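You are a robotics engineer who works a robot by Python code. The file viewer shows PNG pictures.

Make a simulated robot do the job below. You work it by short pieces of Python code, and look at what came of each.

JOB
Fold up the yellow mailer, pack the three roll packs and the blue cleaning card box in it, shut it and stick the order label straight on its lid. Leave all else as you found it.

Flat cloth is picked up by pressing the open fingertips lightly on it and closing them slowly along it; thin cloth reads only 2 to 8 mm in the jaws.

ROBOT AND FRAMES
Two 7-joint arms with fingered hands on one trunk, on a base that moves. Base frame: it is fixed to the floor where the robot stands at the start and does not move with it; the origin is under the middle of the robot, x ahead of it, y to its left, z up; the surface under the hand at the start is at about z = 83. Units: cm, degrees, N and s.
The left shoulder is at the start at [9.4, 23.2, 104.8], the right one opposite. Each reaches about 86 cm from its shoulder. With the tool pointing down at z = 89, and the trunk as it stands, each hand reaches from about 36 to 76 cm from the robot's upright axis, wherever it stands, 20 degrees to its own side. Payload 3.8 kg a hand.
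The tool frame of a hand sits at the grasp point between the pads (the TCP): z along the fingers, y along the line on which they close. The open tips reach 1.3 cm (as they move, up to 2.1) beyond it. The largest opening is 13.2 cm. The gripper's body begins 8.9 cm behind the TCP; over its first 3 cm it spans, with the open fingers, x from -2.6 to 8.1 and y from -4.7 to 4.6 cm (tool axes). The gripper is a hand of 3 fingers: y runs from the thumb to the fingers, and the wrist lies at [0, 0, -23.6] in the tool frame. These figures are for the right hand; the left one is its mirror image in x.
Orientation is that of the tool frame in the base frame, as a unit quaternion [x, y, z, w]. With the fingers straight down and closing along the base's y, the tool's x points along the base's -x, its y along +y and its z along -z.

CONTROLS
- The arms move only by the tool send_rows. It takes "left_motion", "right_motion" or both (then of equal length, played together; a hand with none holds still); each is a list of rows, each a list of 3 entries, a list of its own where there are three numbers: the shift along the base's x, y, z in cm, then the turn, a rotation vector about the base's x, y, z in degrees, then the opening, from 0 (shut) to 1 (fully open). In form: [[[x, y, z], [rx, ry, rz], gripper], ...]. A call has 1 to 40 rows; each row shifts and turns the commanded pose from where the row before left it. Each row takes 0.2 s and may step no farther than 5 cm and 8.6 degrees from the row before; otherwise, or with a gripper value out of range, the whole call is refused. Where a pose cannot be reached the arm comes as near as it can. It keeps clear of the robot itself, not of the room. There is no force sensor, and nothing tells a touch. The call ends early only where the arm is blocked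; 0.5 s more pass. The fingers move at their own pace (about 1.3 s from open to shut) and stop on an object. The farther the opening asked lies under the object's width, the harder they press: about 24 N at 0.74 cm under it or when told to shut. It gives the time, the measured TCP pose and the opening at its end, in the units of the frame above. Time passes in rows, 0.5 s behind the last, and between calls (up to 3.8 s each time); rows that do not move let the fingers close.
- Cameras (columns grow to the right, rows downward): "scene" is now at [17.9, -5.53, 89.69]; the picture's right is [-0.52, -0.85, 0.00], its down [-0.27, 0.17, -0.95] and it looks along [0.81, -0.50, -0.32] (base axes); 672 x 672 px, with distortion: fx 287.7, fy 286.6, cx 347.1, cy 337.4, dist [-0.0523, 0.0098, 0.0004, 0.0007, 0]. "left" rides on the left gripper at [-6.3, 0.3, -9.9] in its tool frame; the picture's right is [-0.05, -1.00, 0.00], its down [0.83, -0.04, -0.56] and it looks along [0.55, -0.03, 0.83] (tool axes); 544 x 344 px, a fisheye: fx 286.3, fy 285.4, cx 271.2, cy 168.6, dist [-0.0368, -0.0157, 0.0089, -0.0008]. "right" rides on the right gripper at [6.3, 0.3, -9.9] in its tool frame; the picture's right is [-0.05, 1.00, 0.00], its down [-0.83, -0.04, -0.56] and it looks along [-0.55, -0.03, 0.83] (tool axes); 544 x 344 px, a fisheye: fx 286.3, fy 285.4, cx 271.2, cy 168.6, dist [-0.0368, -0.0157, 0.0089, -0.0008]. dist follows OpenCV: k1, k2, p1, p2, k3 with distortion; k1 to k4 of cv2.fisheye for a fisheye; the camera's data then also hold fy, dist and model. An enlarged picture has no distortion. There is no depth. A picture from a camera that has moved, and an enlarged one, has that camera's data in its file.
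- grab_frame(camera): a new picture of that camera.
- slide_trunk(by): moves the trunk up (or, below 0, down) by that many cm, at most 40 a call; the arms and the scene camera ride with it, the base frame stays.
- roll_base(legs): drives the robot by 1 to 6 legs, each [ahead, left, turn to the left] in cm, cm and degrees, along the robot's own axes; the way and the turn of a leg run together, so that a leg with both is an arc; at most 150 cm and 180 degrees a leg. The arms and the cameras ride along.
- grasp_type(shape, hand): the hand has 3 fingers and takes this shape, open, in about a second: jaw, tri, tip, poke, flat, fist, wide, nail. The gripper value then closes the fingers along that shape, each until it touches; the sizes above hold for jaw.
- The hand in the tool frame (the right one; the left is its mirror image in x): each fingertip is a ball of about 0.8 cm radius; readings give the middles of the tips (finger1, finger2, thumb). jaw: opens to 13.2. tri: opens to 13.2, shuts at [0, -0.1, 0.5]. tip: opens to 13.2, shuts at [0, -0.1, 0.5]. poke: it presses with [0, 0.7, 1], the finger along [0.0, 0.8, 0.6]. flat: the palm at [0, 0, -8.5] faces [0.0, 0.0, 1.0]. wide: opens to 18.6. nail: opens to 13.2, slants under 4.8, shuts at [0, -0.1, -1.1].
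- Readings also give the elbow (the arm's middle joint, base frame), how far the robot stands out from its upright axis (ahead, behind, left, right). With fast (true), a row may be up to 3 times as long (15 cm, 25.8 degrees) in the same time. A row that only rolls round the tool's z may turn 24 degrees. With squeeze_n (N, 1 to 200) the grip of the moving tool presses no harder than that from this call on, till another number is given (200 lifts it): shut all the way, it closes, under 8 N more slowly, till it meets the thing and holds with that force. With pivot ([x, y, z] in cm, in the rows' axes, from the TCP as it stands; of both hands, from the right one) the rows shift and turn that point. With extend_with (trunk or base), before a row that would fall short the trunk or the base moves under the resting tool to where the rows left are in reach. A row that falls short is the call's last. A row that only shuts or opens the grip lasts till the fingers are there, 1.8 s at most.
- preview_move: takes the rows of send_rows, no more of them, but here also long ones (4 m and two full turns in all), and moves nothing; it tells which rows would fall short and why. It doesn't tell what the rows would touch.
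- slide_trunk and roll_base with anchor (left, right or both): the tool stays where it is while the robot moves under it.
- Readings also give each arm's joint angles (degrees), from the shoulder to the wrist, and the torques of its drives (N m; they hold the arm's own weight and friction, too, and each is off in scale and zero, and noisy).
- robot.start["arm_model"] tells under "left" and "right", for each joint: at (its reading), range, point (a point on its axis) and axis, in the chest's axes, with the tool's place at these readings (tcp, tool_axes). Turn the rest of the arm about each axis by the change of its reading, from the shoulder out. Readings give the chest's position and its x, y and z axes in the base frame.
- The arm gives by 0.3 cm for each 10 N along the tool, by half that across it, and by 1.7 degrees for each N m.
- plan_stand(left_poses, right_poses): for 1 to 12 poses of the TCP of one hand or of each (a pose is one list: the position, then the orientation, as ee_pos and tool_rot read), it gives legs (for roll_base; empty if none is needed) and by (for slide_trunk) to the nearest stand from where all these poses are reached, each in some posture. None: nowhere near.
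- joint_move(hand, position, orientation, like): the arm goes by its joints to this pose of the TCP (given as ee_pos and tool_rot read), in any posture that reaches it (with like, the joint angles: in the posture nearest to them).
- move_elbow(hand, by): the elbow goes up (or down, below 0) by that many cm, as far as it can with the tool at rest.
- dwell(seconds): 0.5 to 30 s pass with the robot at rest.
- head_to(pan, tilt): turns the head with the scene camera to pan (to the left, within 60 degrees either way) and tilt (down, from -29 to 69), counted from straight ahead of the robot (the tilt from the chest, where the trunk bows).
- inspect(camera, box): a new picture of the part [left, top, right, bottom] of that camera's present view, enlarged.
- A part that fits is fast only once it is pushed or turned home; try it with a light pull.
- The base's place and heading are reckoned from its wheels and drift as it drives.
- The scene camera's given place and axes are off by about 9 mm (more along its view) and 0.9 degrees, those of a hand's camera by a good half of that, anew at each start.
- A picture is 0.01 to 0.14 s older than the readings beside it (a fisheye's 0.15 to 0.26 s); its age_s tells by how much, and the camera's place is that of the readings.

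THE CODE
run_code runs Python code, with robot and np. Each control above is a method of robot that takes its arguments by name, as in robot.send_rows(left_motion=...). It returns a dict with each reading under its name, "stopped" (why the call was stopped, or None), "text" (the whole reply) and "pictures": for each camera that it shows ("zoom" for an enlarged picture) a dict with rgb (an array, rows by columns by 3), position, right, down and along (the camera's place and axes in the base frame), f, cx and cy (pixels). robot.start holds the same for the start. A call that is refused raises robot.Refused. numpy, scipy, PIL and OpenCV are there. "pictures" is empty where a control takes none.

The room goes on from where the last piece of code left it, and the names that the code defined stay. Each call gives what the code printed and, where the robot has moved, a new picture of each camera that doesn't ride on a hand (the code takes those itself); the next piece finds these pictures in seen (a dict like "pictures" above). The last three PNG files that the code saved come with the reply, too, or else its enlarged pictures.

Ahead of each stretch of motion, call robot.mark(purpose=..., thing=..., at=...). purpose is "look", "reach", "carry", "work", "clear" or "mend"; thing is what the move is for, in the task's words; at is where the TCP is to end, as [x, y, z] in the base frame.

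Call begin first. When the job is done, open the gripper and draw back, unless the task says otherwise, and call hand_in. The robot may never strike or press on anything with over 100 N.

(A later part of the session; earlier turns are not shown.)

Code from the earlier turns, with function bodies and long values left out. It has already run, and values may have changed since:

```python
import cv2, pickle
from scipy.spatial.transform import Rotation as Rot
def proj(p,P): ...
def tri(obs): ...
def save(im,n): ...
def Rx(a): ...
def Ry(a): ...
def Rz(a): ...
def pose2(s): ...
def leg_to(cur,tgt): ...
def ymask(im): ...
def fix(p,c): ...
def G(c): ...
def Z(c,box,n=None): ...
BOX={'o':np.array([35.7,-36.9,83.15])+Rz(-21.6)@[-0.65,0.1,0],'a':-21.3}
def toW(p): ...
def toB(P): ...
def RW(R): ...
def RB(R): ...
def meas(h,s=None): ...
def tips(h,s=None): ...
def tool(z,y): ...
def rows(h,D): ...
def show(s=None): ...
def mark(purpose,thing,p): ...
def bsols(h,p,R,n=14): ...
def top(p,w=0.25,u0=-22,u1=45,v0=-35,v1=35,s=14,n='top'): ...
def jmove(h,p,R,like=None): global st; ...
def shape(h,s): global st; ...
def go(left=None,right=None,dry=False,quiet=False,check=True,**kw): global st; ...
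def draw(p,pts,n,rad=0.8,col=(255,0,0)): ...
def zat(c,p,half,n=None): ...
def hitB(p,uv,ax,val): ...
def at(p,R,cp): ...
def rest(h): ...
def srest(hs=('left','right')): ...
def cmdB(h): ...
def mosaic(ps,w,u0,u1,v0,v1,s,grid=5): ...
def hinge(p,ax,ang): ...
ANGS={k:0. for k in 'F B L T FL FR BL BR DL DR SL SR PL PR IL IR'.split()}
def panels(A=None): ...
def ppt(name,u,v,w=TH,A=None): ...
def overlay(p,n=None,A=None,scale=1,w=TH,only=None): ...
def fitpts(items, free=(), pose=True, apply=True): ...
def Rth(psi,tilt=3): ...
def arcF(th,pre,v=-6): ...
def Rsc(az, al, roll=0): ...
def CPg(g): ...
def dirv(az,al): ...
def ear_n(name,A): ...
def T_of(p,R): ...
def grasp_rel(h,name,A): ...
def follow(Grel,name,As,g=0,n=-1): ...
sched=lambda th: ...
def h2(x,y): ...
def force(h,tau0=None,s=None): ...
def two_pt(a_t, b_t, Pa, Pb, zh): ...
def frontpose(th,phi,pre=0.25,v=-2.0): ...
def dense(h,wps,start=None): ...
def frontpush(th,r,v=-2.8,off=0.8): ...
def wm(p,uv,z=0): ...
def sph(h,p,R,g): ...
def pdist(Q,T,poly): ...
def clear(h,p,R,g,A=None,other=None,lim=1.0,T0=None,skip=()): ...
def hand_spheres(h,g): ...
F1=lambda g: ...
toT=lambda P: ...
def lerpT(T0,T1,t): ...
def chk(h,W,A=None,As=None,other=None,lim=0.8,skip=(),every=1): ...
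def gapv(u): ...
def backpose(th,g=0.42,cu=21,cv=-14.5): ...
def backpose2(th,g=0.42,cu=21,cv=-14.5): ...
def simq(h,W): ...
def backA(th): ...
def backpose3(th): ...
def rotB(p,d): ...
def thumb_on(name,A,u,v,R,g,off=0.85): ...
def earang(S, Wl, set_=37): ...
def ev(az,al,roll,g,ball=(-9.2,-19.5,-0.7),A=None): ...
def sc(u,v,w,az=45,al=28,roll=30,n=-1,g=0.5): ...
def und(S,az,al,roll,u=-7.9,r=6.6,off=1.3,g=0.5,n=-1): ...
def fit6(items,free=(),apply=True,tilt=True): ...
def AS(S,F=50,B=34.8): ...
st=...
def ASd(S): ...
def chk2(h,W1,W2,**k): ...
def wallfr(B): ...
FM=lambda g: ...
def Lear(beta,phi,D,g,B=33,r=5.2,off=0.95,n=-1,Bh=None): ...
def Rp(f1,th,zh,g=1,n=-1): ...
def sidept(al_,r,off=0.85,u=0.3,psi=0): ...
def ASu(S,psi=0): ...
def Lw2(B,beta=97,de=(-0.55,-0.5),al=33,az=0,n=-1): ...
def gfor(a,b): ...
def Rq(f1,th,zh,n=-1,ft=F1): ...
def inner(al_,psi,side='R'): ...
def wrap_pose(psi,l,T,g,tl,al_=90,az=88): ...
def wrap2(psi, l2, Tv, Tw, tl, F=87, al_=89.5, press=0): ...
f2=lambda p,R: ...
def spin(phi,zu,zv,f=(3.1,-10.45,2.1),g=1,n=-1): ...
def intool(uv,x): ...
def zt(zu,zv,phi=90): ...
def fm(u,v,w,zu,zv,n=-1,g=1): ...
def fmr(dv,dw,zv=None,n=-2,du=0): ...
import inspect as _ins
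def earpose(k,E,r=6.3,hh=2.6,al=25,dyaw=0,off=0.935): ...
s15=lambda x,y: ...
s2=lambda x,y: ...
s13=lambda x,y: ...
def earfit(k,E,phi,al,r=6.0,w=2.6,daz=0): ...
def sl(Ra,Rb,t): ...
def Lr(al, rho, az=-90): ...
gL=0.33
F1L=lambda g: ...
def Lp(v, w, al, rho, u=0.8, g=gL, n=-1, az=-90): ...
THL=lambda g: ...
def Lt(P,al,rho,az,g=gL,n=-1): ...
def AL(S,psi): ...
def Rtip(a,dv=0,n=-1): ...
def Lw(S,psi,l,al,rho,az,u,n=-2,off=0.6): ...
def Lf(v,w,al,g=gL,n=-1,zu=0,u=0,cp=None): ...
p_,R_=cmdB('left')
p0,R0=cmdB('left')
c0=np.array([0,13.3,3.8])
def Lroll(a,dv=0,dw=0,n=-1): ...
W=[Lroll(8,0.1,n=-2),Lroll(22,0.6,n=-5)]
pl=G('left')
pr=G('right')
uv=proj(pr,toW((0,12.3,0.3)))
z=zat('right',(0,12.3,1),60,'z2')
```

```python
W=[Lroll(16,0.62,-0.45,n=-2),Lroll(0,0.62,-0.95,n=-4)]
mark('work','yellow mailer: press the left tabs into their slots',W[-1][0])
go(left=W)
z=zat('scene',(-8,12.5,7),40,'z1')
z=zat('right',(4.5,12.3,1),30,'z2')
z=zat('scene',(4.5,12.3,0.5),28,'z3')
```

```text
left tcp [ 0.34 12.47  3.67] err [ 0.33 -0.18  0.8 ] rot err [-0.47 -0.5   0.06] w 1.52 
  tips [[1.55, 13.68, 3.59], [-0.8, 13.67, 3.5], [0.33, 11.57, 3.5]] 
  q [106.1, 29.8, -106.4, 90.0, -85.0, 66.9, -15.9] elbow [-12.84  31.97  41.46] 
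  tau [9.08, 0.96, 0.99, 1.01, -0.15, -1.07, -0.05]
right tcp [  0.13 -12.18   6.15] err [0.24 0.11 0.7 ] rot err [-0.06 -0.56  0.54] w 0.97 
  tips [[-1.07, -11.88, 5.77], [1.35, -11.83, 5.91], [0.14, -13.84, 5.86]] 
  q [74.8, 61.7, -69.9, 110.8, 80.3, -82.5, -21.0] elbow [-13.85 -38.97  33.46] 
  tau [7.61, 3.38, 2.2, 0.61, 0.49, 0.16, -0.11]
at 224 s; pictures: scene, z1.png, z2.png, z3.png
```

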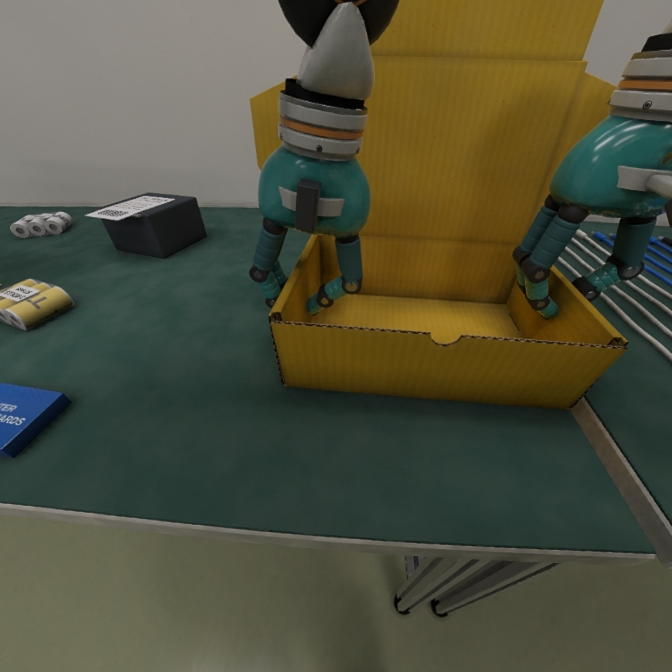

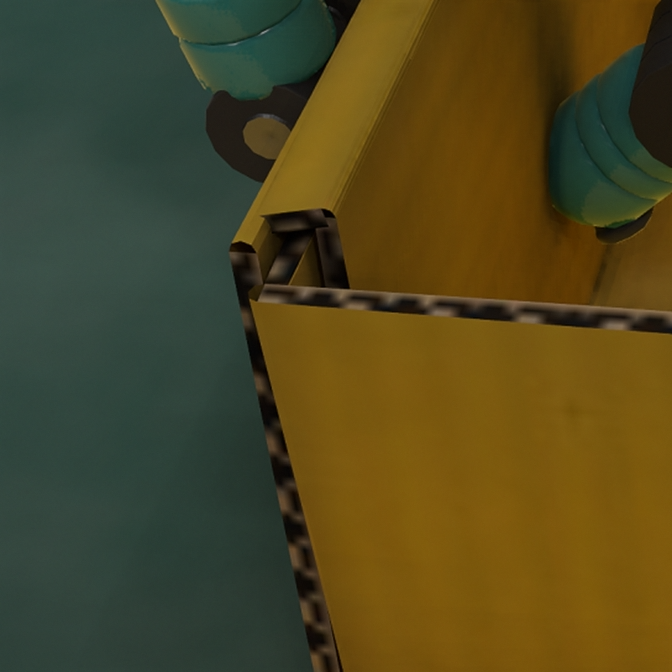

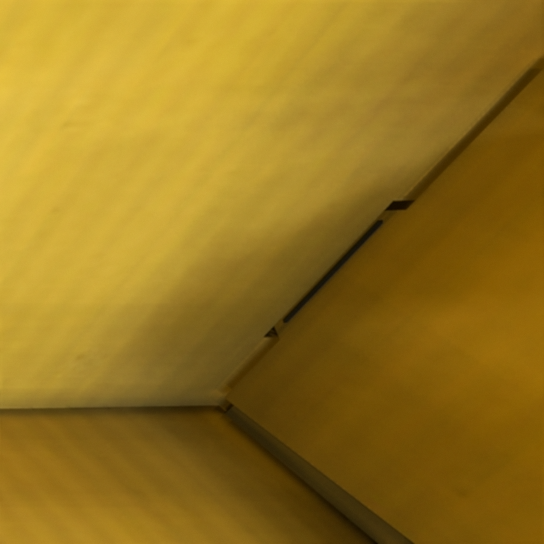

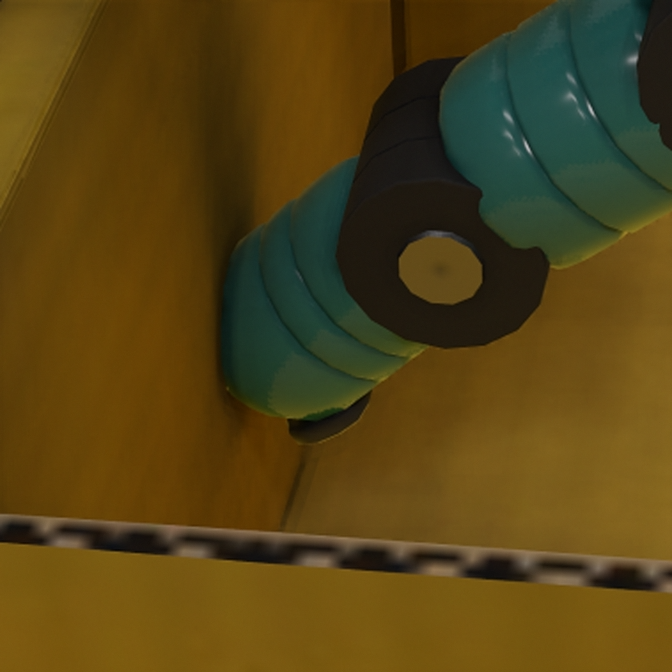

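```python
c1=np.array([0,12.7,3.6]); p1,R1=cmdB('left')
W=[(c1+Rx(13)@(p1-c1)+[0,0.05,-0.05],Rx(13)@R1,0,-3)]
print(clear('left',W[0][0]+[0,0,0.8],W[0][1],0.07,AL(89.5,180),lim=1,other=(*cmdB('right'),0.07)))
mark('work','yellow mailer: press the left tabs into their slots',W[-1][0])
go(left=W)
z=zat('scene',(-8,12.5,7),40,'z1')
z=zat('right',(4.5,12.3,1),30,'z2')
```

```text
{'FL': ('f2tip', -0.41), 'BL': ('thtip', -0.16), 'SL': ('f1tip', 0.24), 'PL': ('f1m', 0.84), 'IL': ('thtip', -0.43)}
left tcp [ 0.32 12.33  3.47] err [ 0.31 -0.54  0.64] rot err [-0.56 -0.62 -0.35] w 1.53 
  tips [[1.54, 13.65, 3.61], [-0.86, 13.68, 3.52], [0.28, 11.64, 3.29]] 
  q [108.2, 20.1, -109.5, 82.7, -84.2, 76.5, -14.5] elbow [-12.33  26.24  40.95] 
  tau [9.62, 4.75, -0.31, 0.13, -0.5, 0.02, -0.09]
right tcp [  0.14 -12.19   6.15] err [0.24 0.1  0.7 ] rot err [ 0.05 -0.53  0.68] w 0.98 
  tips [[-1.02, -11.82, 5.81], [1.35, -11.83, 5.91], [0.14, -13.85, 5.86]] 
  q [74.9, 61.8, -69.8, 110.9, 80.3, -82.5, -20.9] elbow [-13.9  -39.03  33.46] 
  tau [7.84, 4.32, 2.53, 0.45, 0.46, 0.23, -0.14]
at 225 s; pictures: scene, z1.png, z2.png
```

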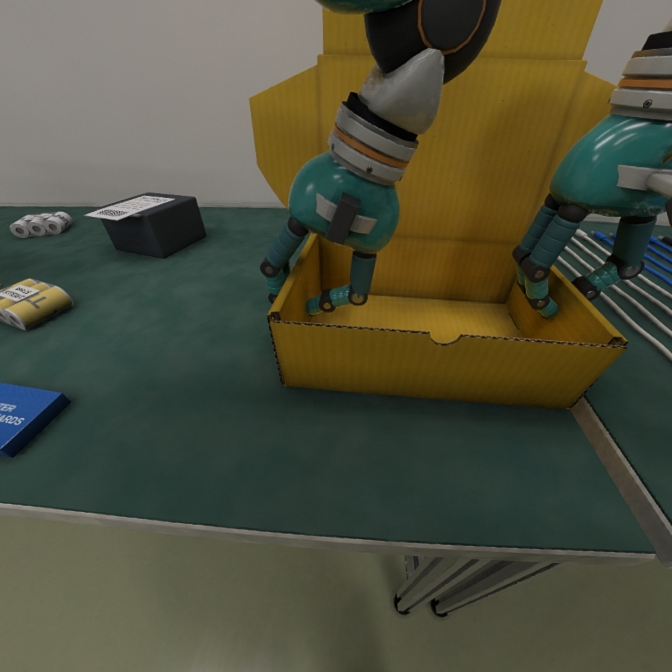

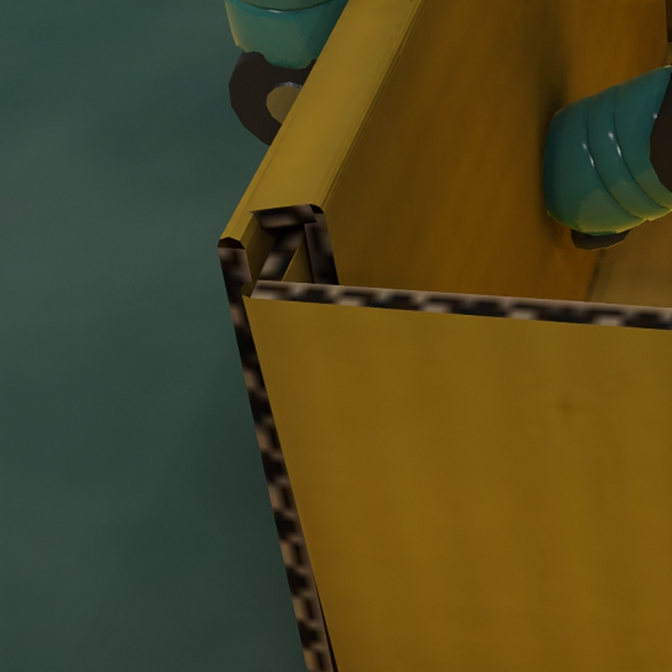

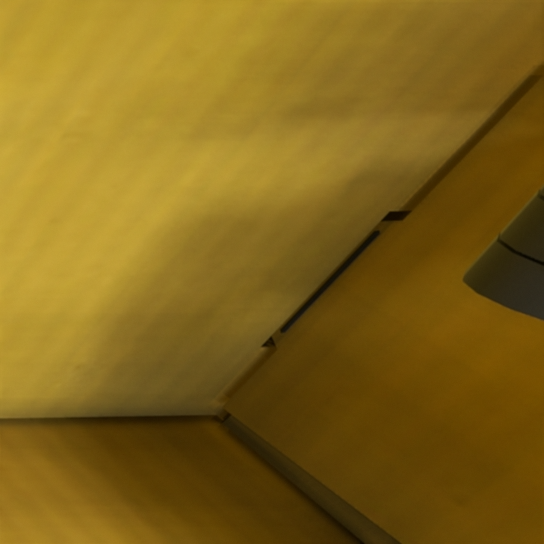

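```python
za=zat('scene',(-8.15,12.7,8.4),14); zb=zat('scene',(-8.15,-12.7,8.4),18)
save(np.hstack([za['rgb'],zb['rgb']]),'z1')
zc=zat('right',(4.5,12.3,0.5),20); zd=zat('left',(4.5,-12.3,0.5),20) if proj(G('left'),toW((4.5,-12.3,0.5)))[0]<544 else zat('scene',(4.5,-12.3,0.5),20)
save(np.hstack([cv2.resize(zc['rgb'],(672,672)),cv2.resize(zd['rgb'],(672,672))]),'z2')
print(proj(G('left'),toW((4.5,-12.3,0.5))))
pl=G('left'); save(cv2.resize(pl['rgb'],None,fx=2,fy=2,interpolation=cv2.INTER_CUBIC),'l')
```

```text
[644.71 178.38]
at 225 s; pictures: z1.png, z2.png, l.png
```

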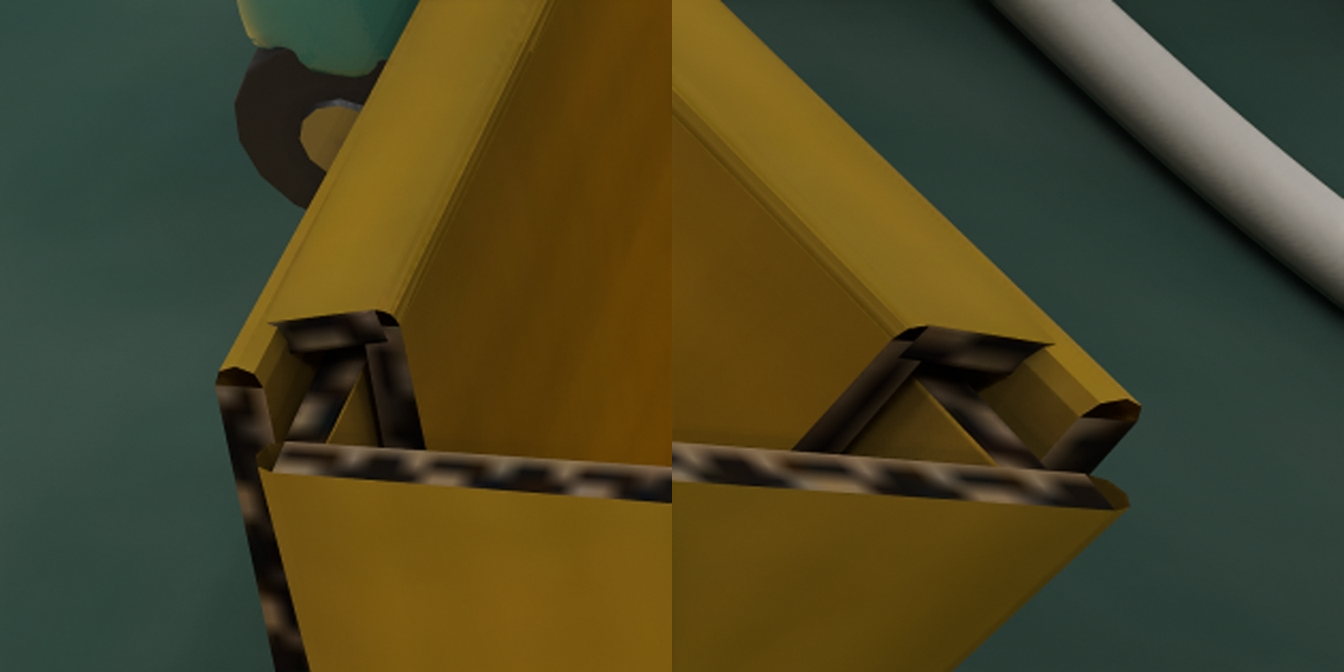

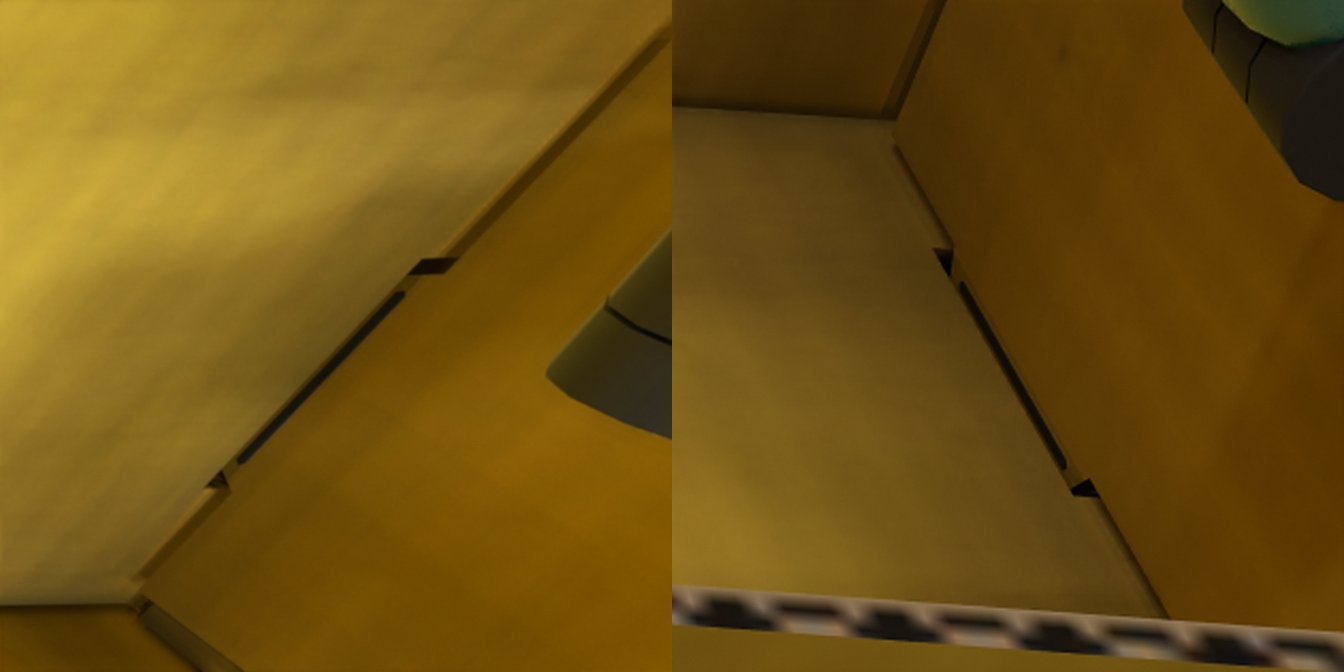

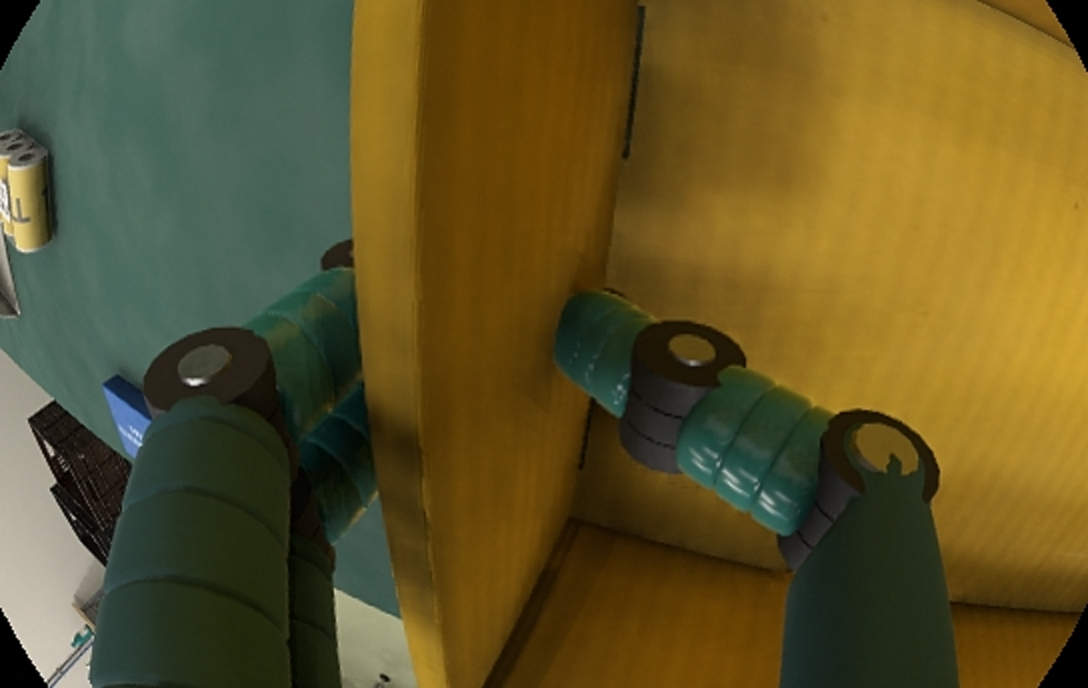

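```python
p1,R1=cmdB('left')
mark('work','yellow mailer: ease the pinch on the left wall',p1+[0,-0.4,0.65])
go(left=[(p1+[0,-0.35,0.55],R1,0,-2),(None,None,0.2,-1)])
pl=G('left'); save(cv2.resize(pl['rgb'],None,fx=2,fy=2,interpolation=cv2.INTER_CUBIC),'l')
za=zat('scene',(-8.15,12.7,8.4),14); zc=zat('right',(4.5,12.3,0.5),20)
save(np.hstack([za['rgb'],cv2.resize(zc['rgb'],(672,672))]),'z1')
```

```text
left tcp [ 0.35 12.37  3.09] err [ 0.34 -0.15 -0.29] rot err [-0.37 -0.32 -0.43] w 2.52 
  tips [[1.56, 14.14, 3.48], [-0.83, 14.16, 3.33], [0.32, 11.13, 2.59]] 
  q [107.9, 19.8, -109.6, 82.2, -84.2, 76.6, -14.6] elbow [-12.52  26.13  40.62] 
  tau [17.3, 4.36, 4.63, -0.04, -0.4, 0.36, 0.01]
right tcp [  0.15 -12.17   6.15] err [0.26 0.12 0.7 ] rot err [-0.06 -0.55  0.67] w 0.98 
  tips [[-1.0, -11.81, 5.81], [1.37, -11.81, 5.91], [0.16, -13.83, 5.86]] 
  q [74.9, 61.9, -69.8, 111.1, 80.3, -82.5, -20.8] elbow [-13.86 -39.34  33.45] 
  tau [8.95, 3.51, 3.34, 0.43, 0.11, 0.47, -0.15]
at 227 s; pictures: scene, l.png, z1.png
```

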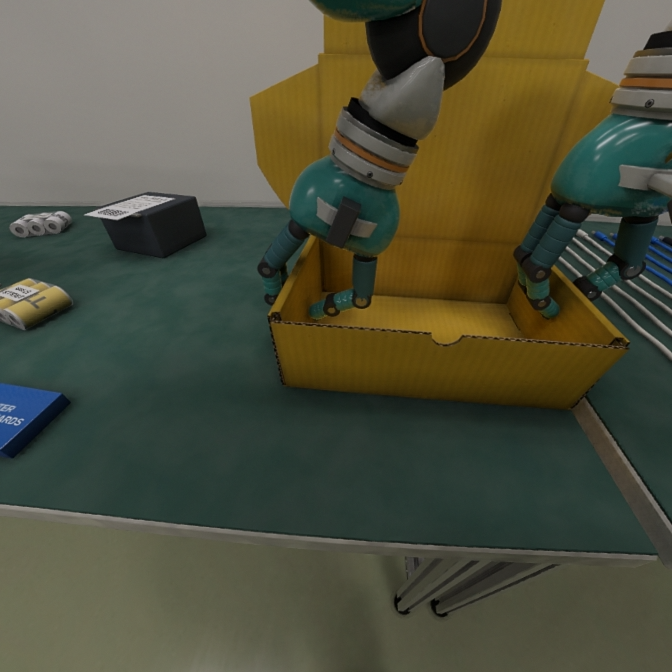

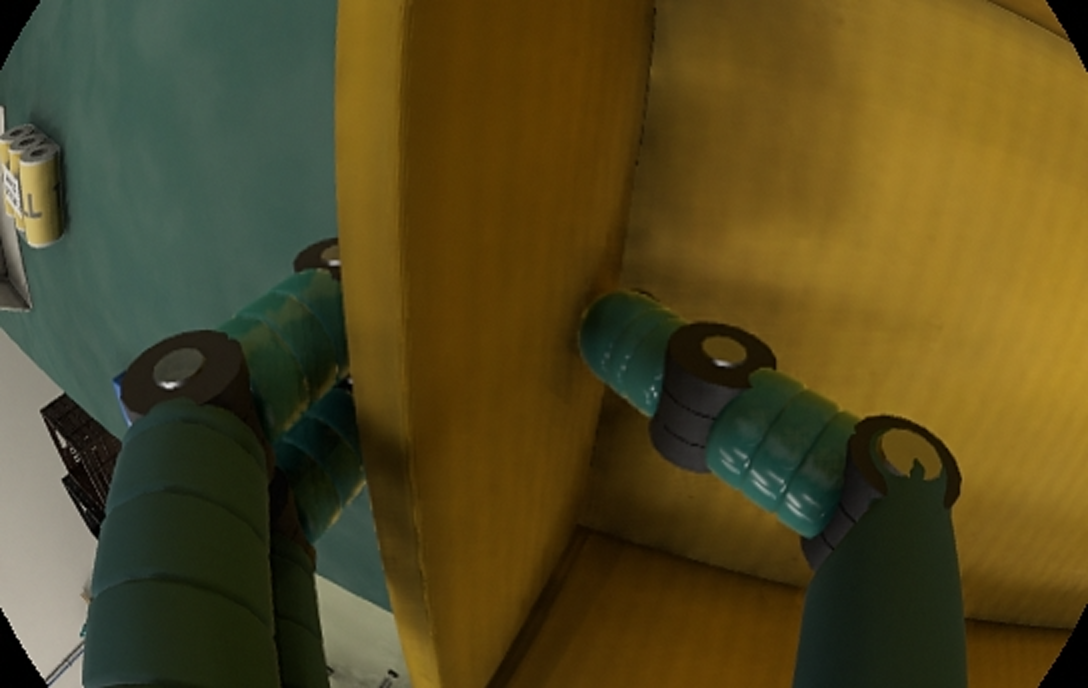

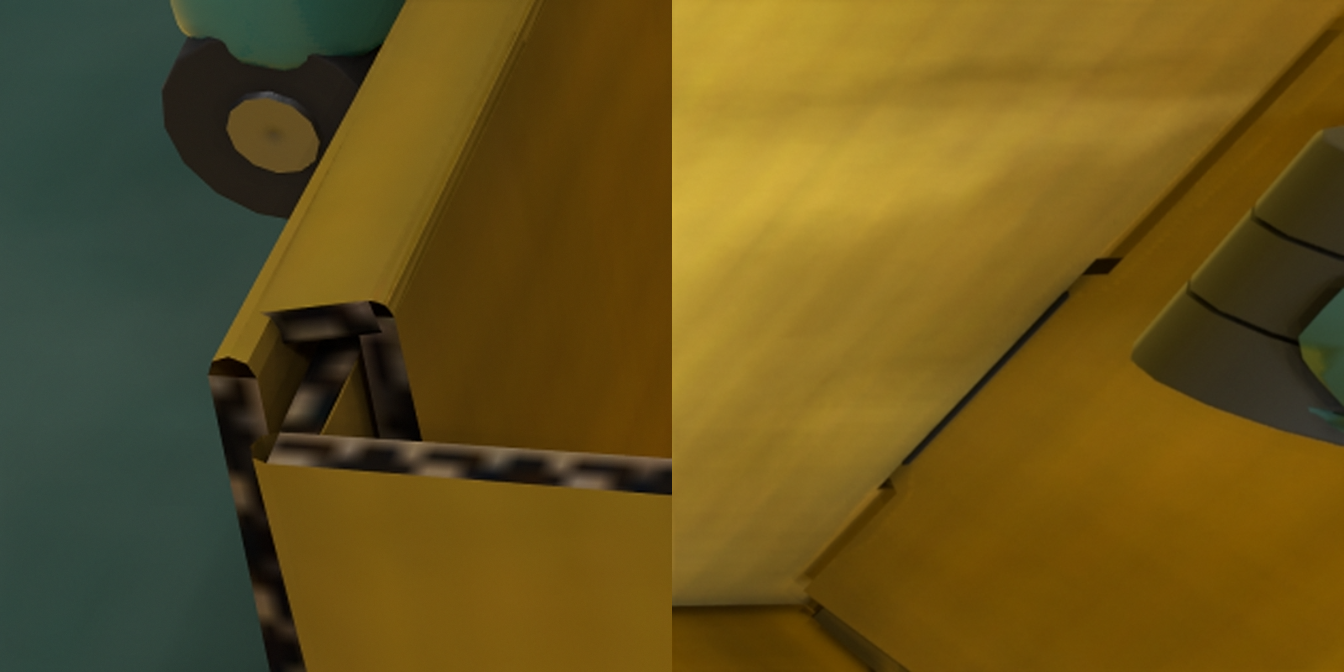

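```python
ANGS.update(SL=89.5,PL=80,IL=100,FL=90,BL=90)
g=0.28; Rl=Ry(-2)@Lr(0.01,90); cpf=[0,0.8+6.6*g,0.45]
p1,R1=cmdB('left')
W=[((0,12.6,6.5),sl(R1,Rl,0.6),g,-2),((0,12.4,10.0),Rl,g,-2),(at((0,12.55,10.3),Rl,cpf),Rl,g,-2),(at((0,12.55,9.5),Rl,cpf),Rl,g,-2),(at((0,12.55,8.35),Rl,cpf),Rl,g,-4)]
chk('left',W[:3],lim=0.3,skip=('FL','BL'))
mark('work','yellow mailer: press the left side wall top down',W[-1][0])
go(left=W)
za=zat('scene',(-8.15,12.7,8.4),14); zc=zat('right',(4.5,12.3,0.5),20)
save(np.hstack([za['rgb'],cv2.resize(zc['rgb'],(672,672))]),'z1')
z=zat('scene',(0,12.5,8.4),40,'z2')
```

```text
left tcp [0.31 9.59 9.33] err [ 0.33 -0.31  0.53] rot err [ 0.19 -0.31  0.22] w 3.72 
  tips [[1.43, 12.07, 8.98], [-0.86, 12.02, 8.93], [0.31, 6.86, 8.97]] 
  q [107.5, 35.3, -98.6, 91.6, -78.2, 67.4, -21.1] elbow [-13.48  34.22  43.36] 
  tau [9.52, 1.56, 0.94, 0.88, -0.24, -0.22, -0.08]
right tcp [  0.14 -12.17   6.14] err [0.24 0.13 0.69] rot err [-0.06 -0.56  0.54] w 0.98 
  tips [[-1.02, -11.8, 5.8], [1.35, -11.81, 5.9], [0.14, -13.83, 5.85]] 
  q [74.8, 61.7, -69.9, 110.8, 80.3, -82.4, -21.0] elbow [-13.91 -38.7   33.37] 
  tau [8.02, 3.42, 2.55, 0.94, 0.6, 0.29, -0.18]
at 230 s; pictures: scene, z1.png, z2.png
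```

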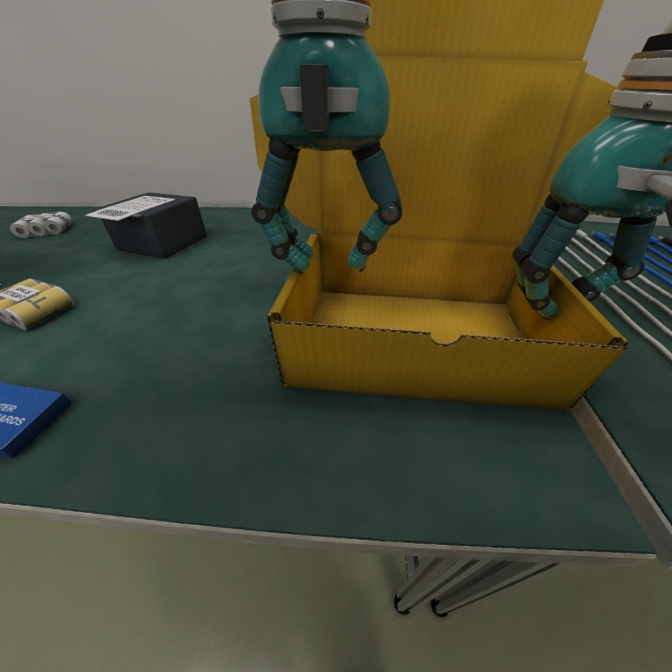

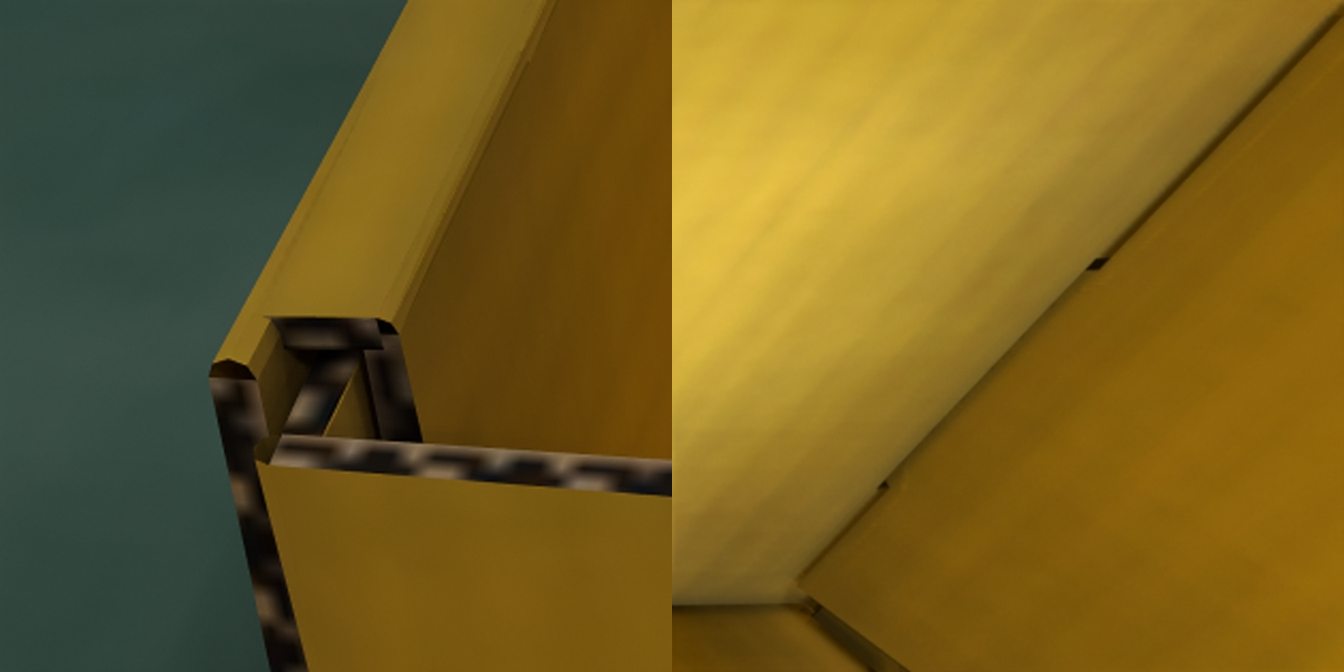

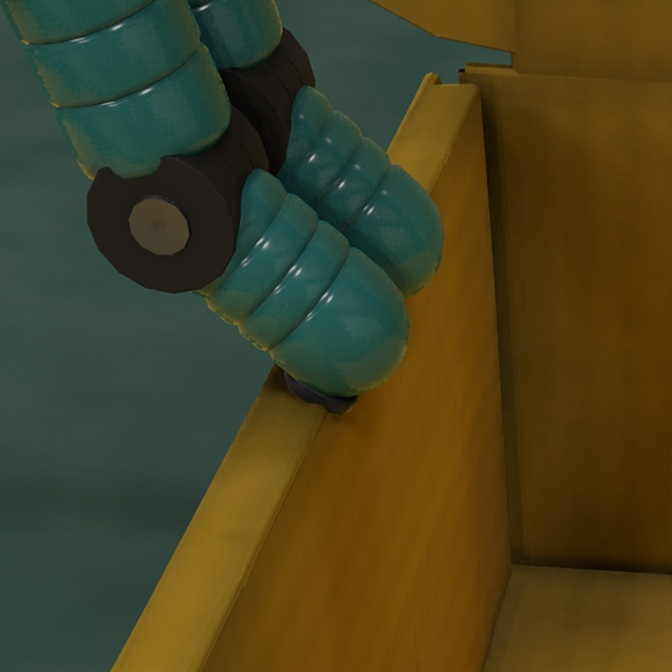

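```python
ps=G('scene'); print('cam',toB(ps['position']).round(1), 'base',toB(np.r_[st['robot x, y, heading'][:2],83.15]).round(1), st['robot x, y, heading'][2]-BOX['a'])
z1=Z('scene',[0,170,130,300],'z1'); z2=Z('scene',[0,260,120,380],'z2'); z3=Z('scene',[0,360,120,480],'z3')
for nm_,xy in(('p2',(80,41)),('p3',(86,29))): print(nm_,toB(np.r_[(Rz(-20)@[*xy,0])[:2],84.6]).round(1))
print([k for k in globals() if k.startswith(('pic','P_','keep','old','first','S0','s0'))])
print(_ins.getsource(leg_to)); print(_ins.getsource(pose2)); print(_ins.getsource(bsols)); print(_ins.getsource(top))
```

```text
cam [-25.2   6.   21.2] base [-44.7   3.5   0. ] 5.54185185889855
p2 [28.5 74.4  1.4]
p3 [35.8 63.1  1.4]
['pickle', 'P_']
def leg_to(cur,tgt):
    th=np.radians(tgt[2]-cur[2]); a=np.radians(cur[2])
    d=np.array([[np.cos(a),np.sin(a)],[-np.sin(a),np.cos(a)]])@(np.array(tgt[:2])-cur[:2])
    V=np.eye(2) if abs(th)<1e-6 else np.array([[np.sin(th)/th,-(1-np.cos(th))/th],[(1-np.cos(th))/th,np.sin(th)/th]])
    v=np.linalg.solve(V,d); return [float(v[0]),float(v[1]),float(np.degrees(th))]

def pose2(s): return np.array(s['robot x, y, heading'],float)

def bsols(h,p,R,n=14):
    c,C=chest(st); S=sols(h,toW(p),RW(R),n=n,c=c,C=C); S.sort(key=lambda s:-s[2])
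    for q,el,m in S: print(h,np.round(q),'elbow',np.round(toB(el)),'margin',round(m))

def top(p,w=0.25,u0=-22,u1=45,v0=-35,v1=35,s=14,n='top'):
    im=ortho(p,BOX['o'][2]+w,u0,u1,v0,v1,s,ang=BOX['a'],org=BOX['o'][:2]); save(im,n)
at 230 s; pictures: z1.png, z2.png, z3.png
```

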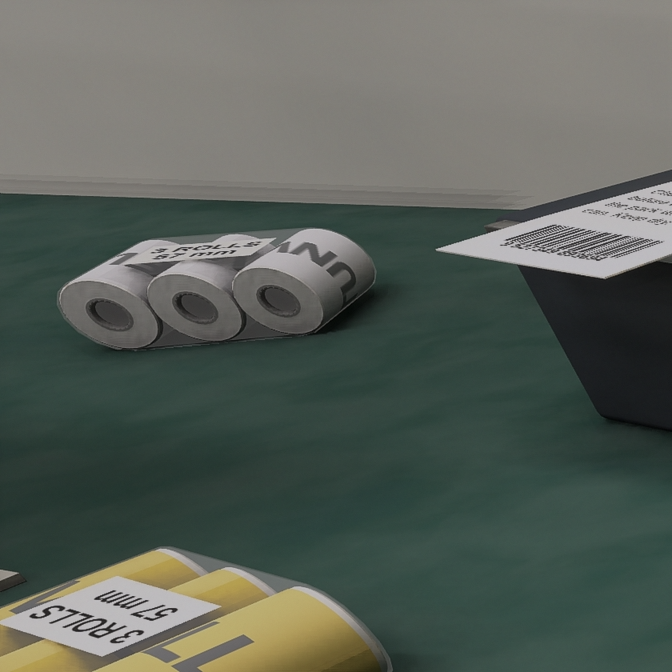

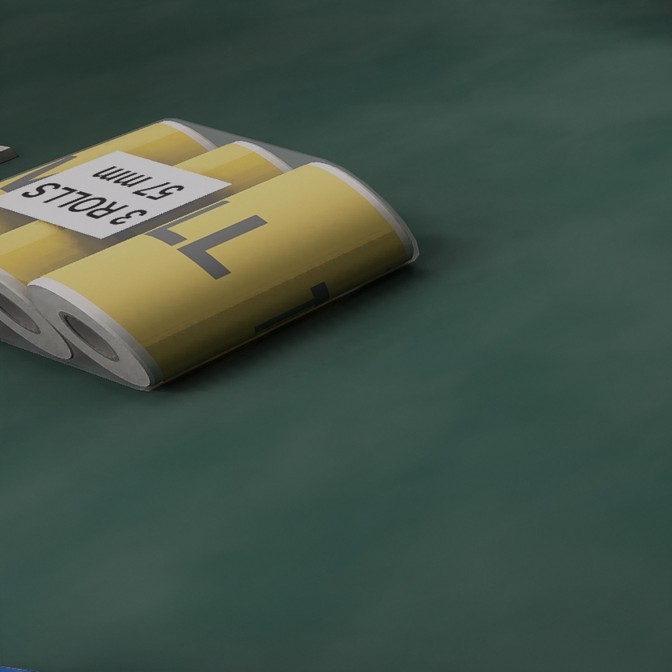

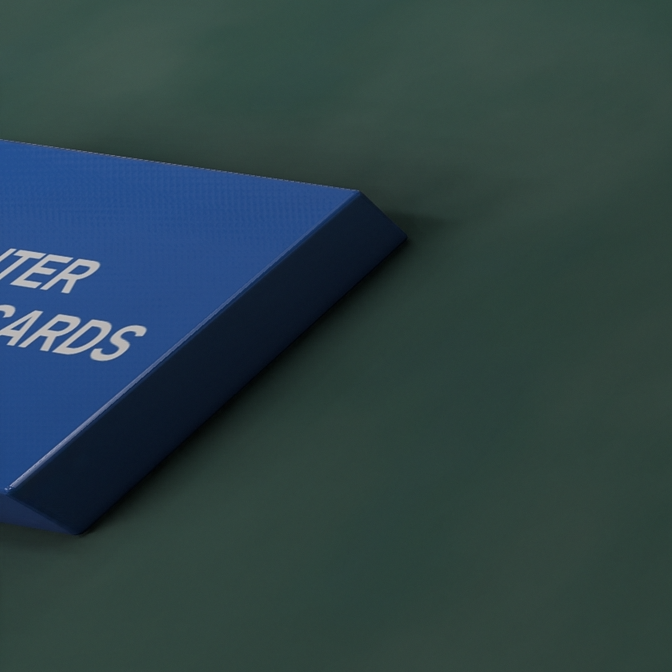

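```python
def pq(p,R): return [float(x) for x in np.r_[toW(p),Rot.from_matrix(RW(R)).as_quat()]]
def Rg(phi,al=0,az=0):
    R0=zt(0,0,phi)
    if al==0: return R0
    ax=np.cross([0,0,-1],dirv(az,al)); return Rot.from_rotvec(ax/np.linalg.norm(ax)*np.radians(al)).as_matrix()@R0
def legpose(legs,cur=None):
    x,y,a=pose2(st) if cur is None else cur
    for f,l,t in legs:
        th=np.radians(t); V=np.eye(2) if abs(th)<1e-6 else np.array([[np.sin(th)/th,-(1-np.cos(th))/th],[(1-np.cos(th))/th,np.sin(th)/th]])
        d=(Rz(a)[:2,:2])@V@[f,l]; x+=d[0]; y+=d[1]; a+=t
    return toB([x,y,83.15])[:2].round(1),round(a-BOX['a'],1)
for al in (10,25,40):
  for dv in (6,20):
    L=[pq((28.5,74.4,2),Rg(110,al,15)),pq((35.8,63.1,2),Rg(100,al,10)),pq((35.8,63.1,12),Rg(100,al,10)),pq((0,dv+5,2.5),Rg(90,5,-60)),pq((0,dv,14),Rg(90,5,-60))]
    r=robot.plan_stand(left_poses=L)
    print(al,dv,{k:r.get(k) for k in('legs','by')},legpose(r['legs']) if r.get('legs') else r['text'][:200])
print(r['text'])
```

```text
10 6 {'legs': [[15.0, 30.0, 0.0], [0.0, 0.0, -30.0]], 'by': -10.0} (array([-32.7,  34.8]), np.float64(-24.5))
10 20 {'legs': [[15.0, 30.0, 0.0], [0.0, 0.0, -30.0]], 'by': -10.0} (array([-32.7,  34.8]), np.float64(-24.5))
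25 6 {'legs': [[15.0, 22.5, 0.0], [0.0, 0.0, -15.0]], 'by': -10.0} (array([-32. ,  27.4]), np.float64(-9.5))
25 20 {'legs': [[15.0, 22.5, 0.0], [0.0, 0.0, -15.0]], 'by': -10.0} (array([-32. ,  27.4]), np.float64(-9.5))
40 6 {'legs': [[7.5, 22.5, 0.0], [0.0, 0.0, -15.0]], 'by': -10.0} (array([-39.4,  26.6]), np.float64(-9.5))
40 20 {'legs': [[15.0, 22.5, 0.0]], 'by': -10.0} (array([-32. ,  27.4]), np.float64(5.5))
legs: [[15.0, 22.5, 0.0]]
by: -10.0
at 230 s; pictures: scene
```

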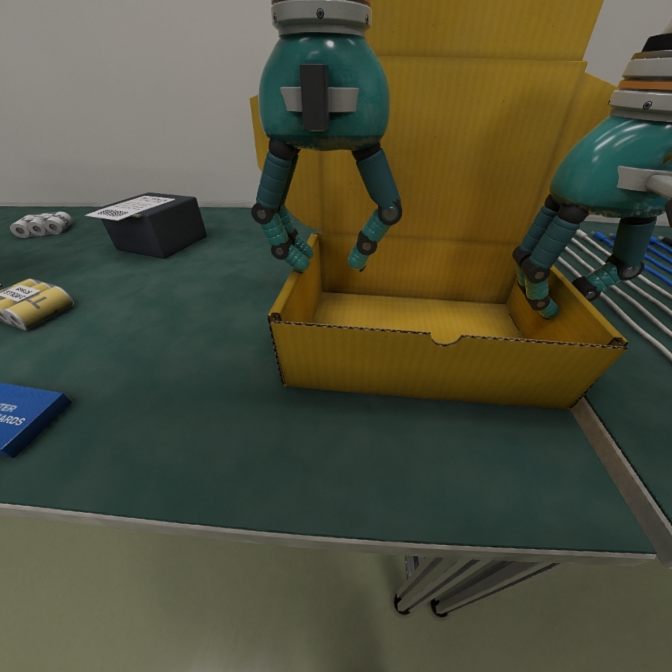

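```python
for uv,w in(((359,191),1.8),((8,490),1.8),((408,237),0),((84,535),0)): print(hitB(z3,np.array(uv,float),2,w).round(2))
pL,RL=cmdB('left'); pR,RR=cmdB('right')
Rb=Rg(86)
WL=[(pL+[0,0.3,2.5],None,gL,-2),((-4,20,13.5),sl(RL,Rb,0.4),0.55,-3),((-13.5,34,11.5),Rb,0.85,-4),((-15,37.3,8.5),Rb,0.88,-2)]
sh=np.array([2,17,0.0])
WR=[(pR+[0,0,0.75],None,0,-3),(pR+[0,0,0.75]+sh*0.1,None,0,-2),(pR+[0,0,0.75]+sh*0.92,None,0,-7),(pR+[0,0,0.72]+sh,None,0,-2)]
go(left=WL,right=WR,dry=True)
for q,el,e in simq('right',WR)[-1:]+simq('left',WL)[-1:]: print(q.round(0),el.round(0),e)
```

```text
[[-12.58  31.53   1.8 ]]
[[-17.85  31.84   1.8 ]]
[[-12.26  32.17   0.  ]]
[[-17.69  32.4    0.  ]]
14 rows; every row is in reach
[ 84.  34. -72.  90.  79. -87. -13.] [ -8. -24.  32.] 0.01252761005388779
[ 101.   90. -108.  130.  -89.   64.  -42.] [-34.  56.  45.] 0.0011383756370536811
at 230 s; pictures: scene
```

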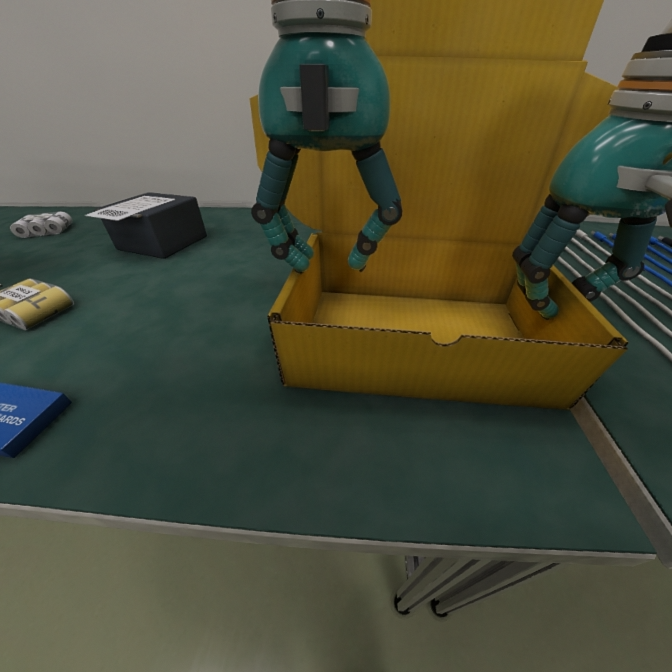

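```python
mark('reach','blue cleaning card box (right hand slides the yellow mailer onto the table)',WL[-1][0])
go(left=WL,right=WR)
BOX_old=dict(o=BOX['o'].copy(),a=BOX['a']); BOX['o']=toW(sh)
ps=G('scene'); overlay(ps,'s',scale=1.5)
pl=G('left'); save(cv2.resize(pl['rgb'],None,fx=2,fy=2,interpolation=cv2.INTER_CUBIC),'l')
```

```text
left tcp [-14.19  37.25   8.24] err [ 0.81 -0.05 -0.26] rot err [-0.16 -0.38  0.43] w 11.54 
  tips [[-12.59, 43.8, 7.66], [-14.98, 43.92, 7.72], [-14.59, 30.55, 7.86]] 
  q [100.9, 89.4, -107.4, 129.6, -89.5, 63.3, -41.6] elbow [-33.18  56.45  45.16] 
  tau [10.68, 1.99, 5.28, 1.35, -0.18, 0.04, -0.09]
right tcp [2.   4.78 6.05] err [ 0.11  0.07 -0.12] rot err [-0.03 -0.19  0.67] w 1.07 
  tips [[0.84, 5.14, 5.72], [3.21, 5.14, 5.8], [2.01, 3.12, 5.76]] 
  q [84.4, 33.9, -72.0, 90.4, 78.9, -86.8, -13.1] elbow [ -7.91 -23.98  31.71] 
  tau [14.52, 4.45, 5.95, 0.41, -0.04, -0.02, -0.15]
at 234 s; pictures: scene, s.png, l.png
```

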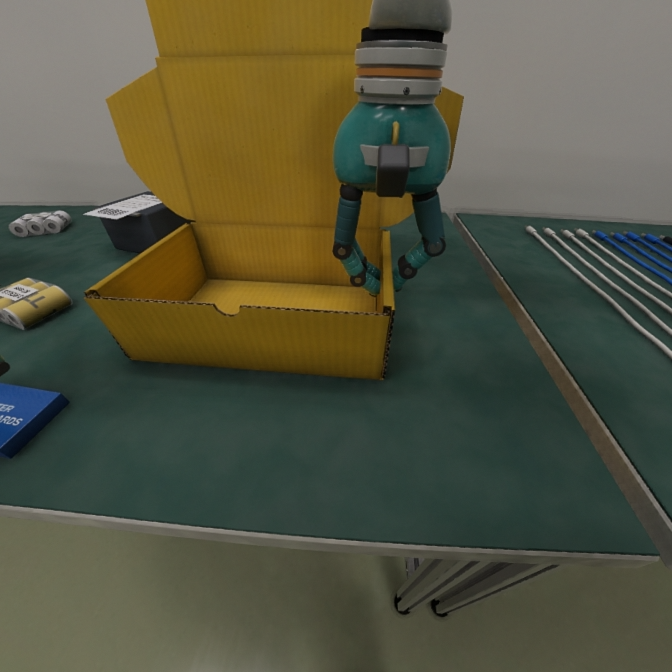

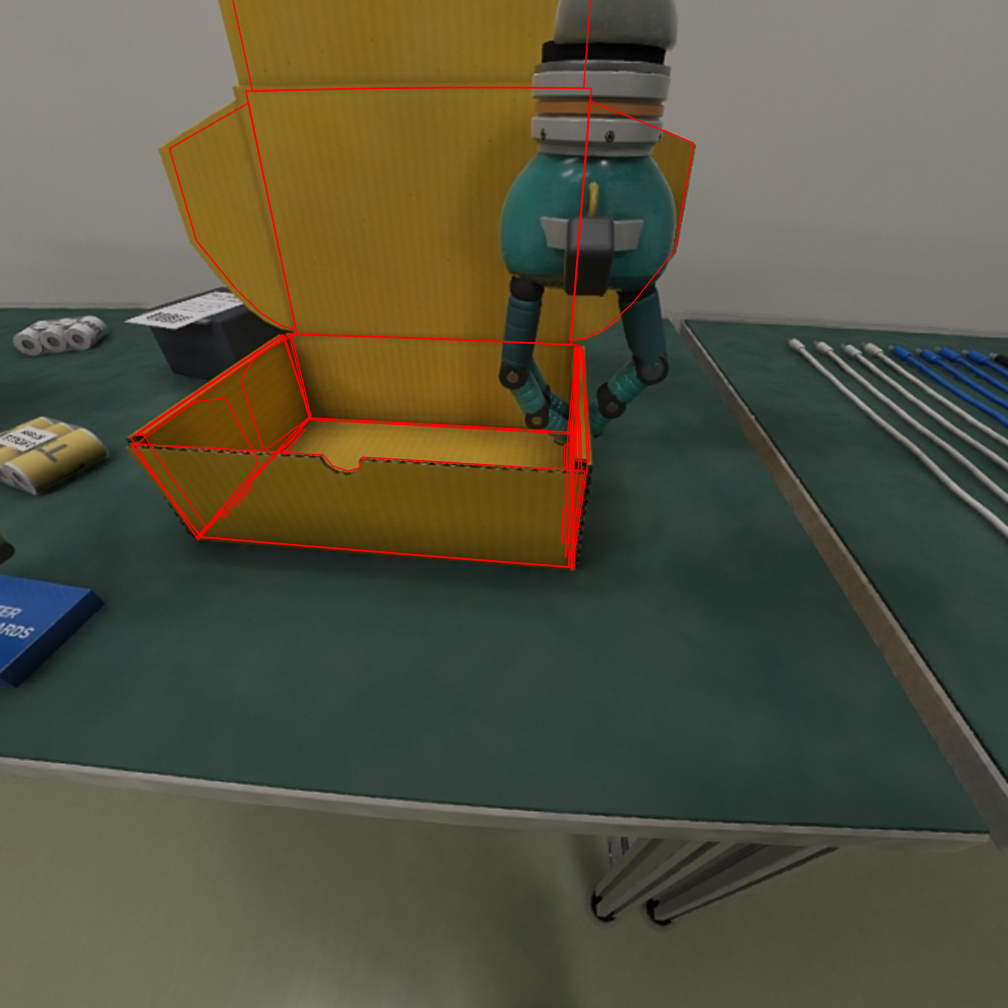

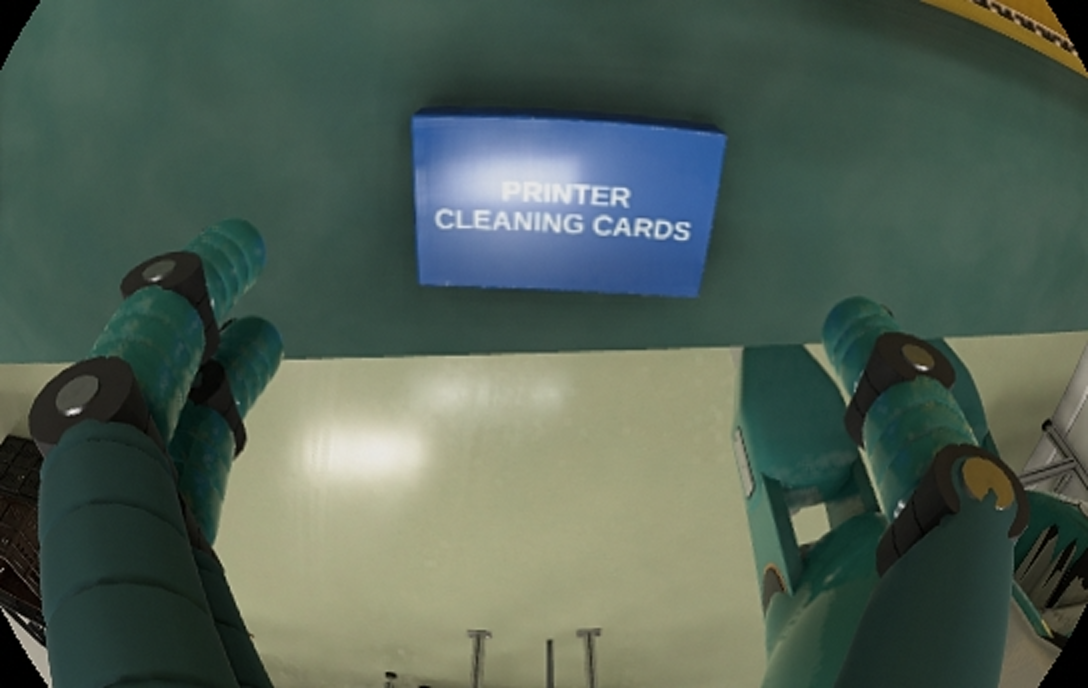

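```python
srest()
cs=[s2(413,116),s2(726,135),s2(699,297),s2(419,284)]
for k,(a,b) in enumerate((((359,191),cs[1]),((8,490),cs[2]))):
    X,res=tri([(z3,np.array(a,float)),(pl,b)]); print('tri',toB(X).round(2),res)
for w in(1.3,1.6):
    Q=np.array([hitB(pl,c,2,w)[0] for c in cs]); print(w,Q.round(2).tolist(),'centre',Q.mean(0).round(2),'sides',np.linalg.norm(Q-np.roll(Q,1,0),axis=1).round(2))
d=(Q[0]+Q[3]-Q[1]-Q[2]); print('phi',np.degrees(np.arctan2(d[1],d[0])))
print('bottom',hitB(pl,s2(418,108),2,0).round(2),hitB(pl,s2(721,127),2,0).round(2))
print('table edge',hitB(pl,s2(300,358),2,0).round(1),hitB(pl,s2(800,343),2,0).round(1))
```

```text
left rest [-16.41  20.14   8.27] err [ 0.59 -0.16 -0.23] rot [-0.19 -0.44  0.47] tips [[-14.82, 26.7, 7.69], [-17.21, 26.81, 7.74], [-16.81, 13.45, 7.89]]
right rest [  0.33 -12.35   6.12] err [ 0.43 -0.06 -0.05] rot [ 0.03 -0.23  0.74] tips [[-0.83, -11.99, 5.79], [1.54, -11.99, 5.88], [0.33, -14.01, 5.83]]
tri [-14.21  15.15   1.31] [0.06, 0.06]
tri [-19.67  15.4    1.36] [0.03, 0.03]
1.3 [[-13.64, 24.14, 1.3], [-14.17, 15.12, 1.3], [-19.67, 15.37, 1.3], [-19.12, 24.48, 1.3]] centre [-16.65  19.78   1.3 ] sides [5.49 9.03 5.51 9.13]
1.6 [[-13.58, 24.07, 1.6], [-14.1, 15.23, 1.6], [-19.5, 15.46, 1.6], [-18.96, 24.41, 1.6]] centre [-16.54  19.79   1.6 ] sides [5.39 8.86 5.41 8.96]
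phi 86.59982483367338
bottom [[-13.64  24.26   0.  ]] [[-14.2   14.88   0.  ]]
table edge [[-23.   30.2   0. ]] [[-22.4  10.4   0. ]]
at 234 s; pictures: none, as the robot has not moved
```

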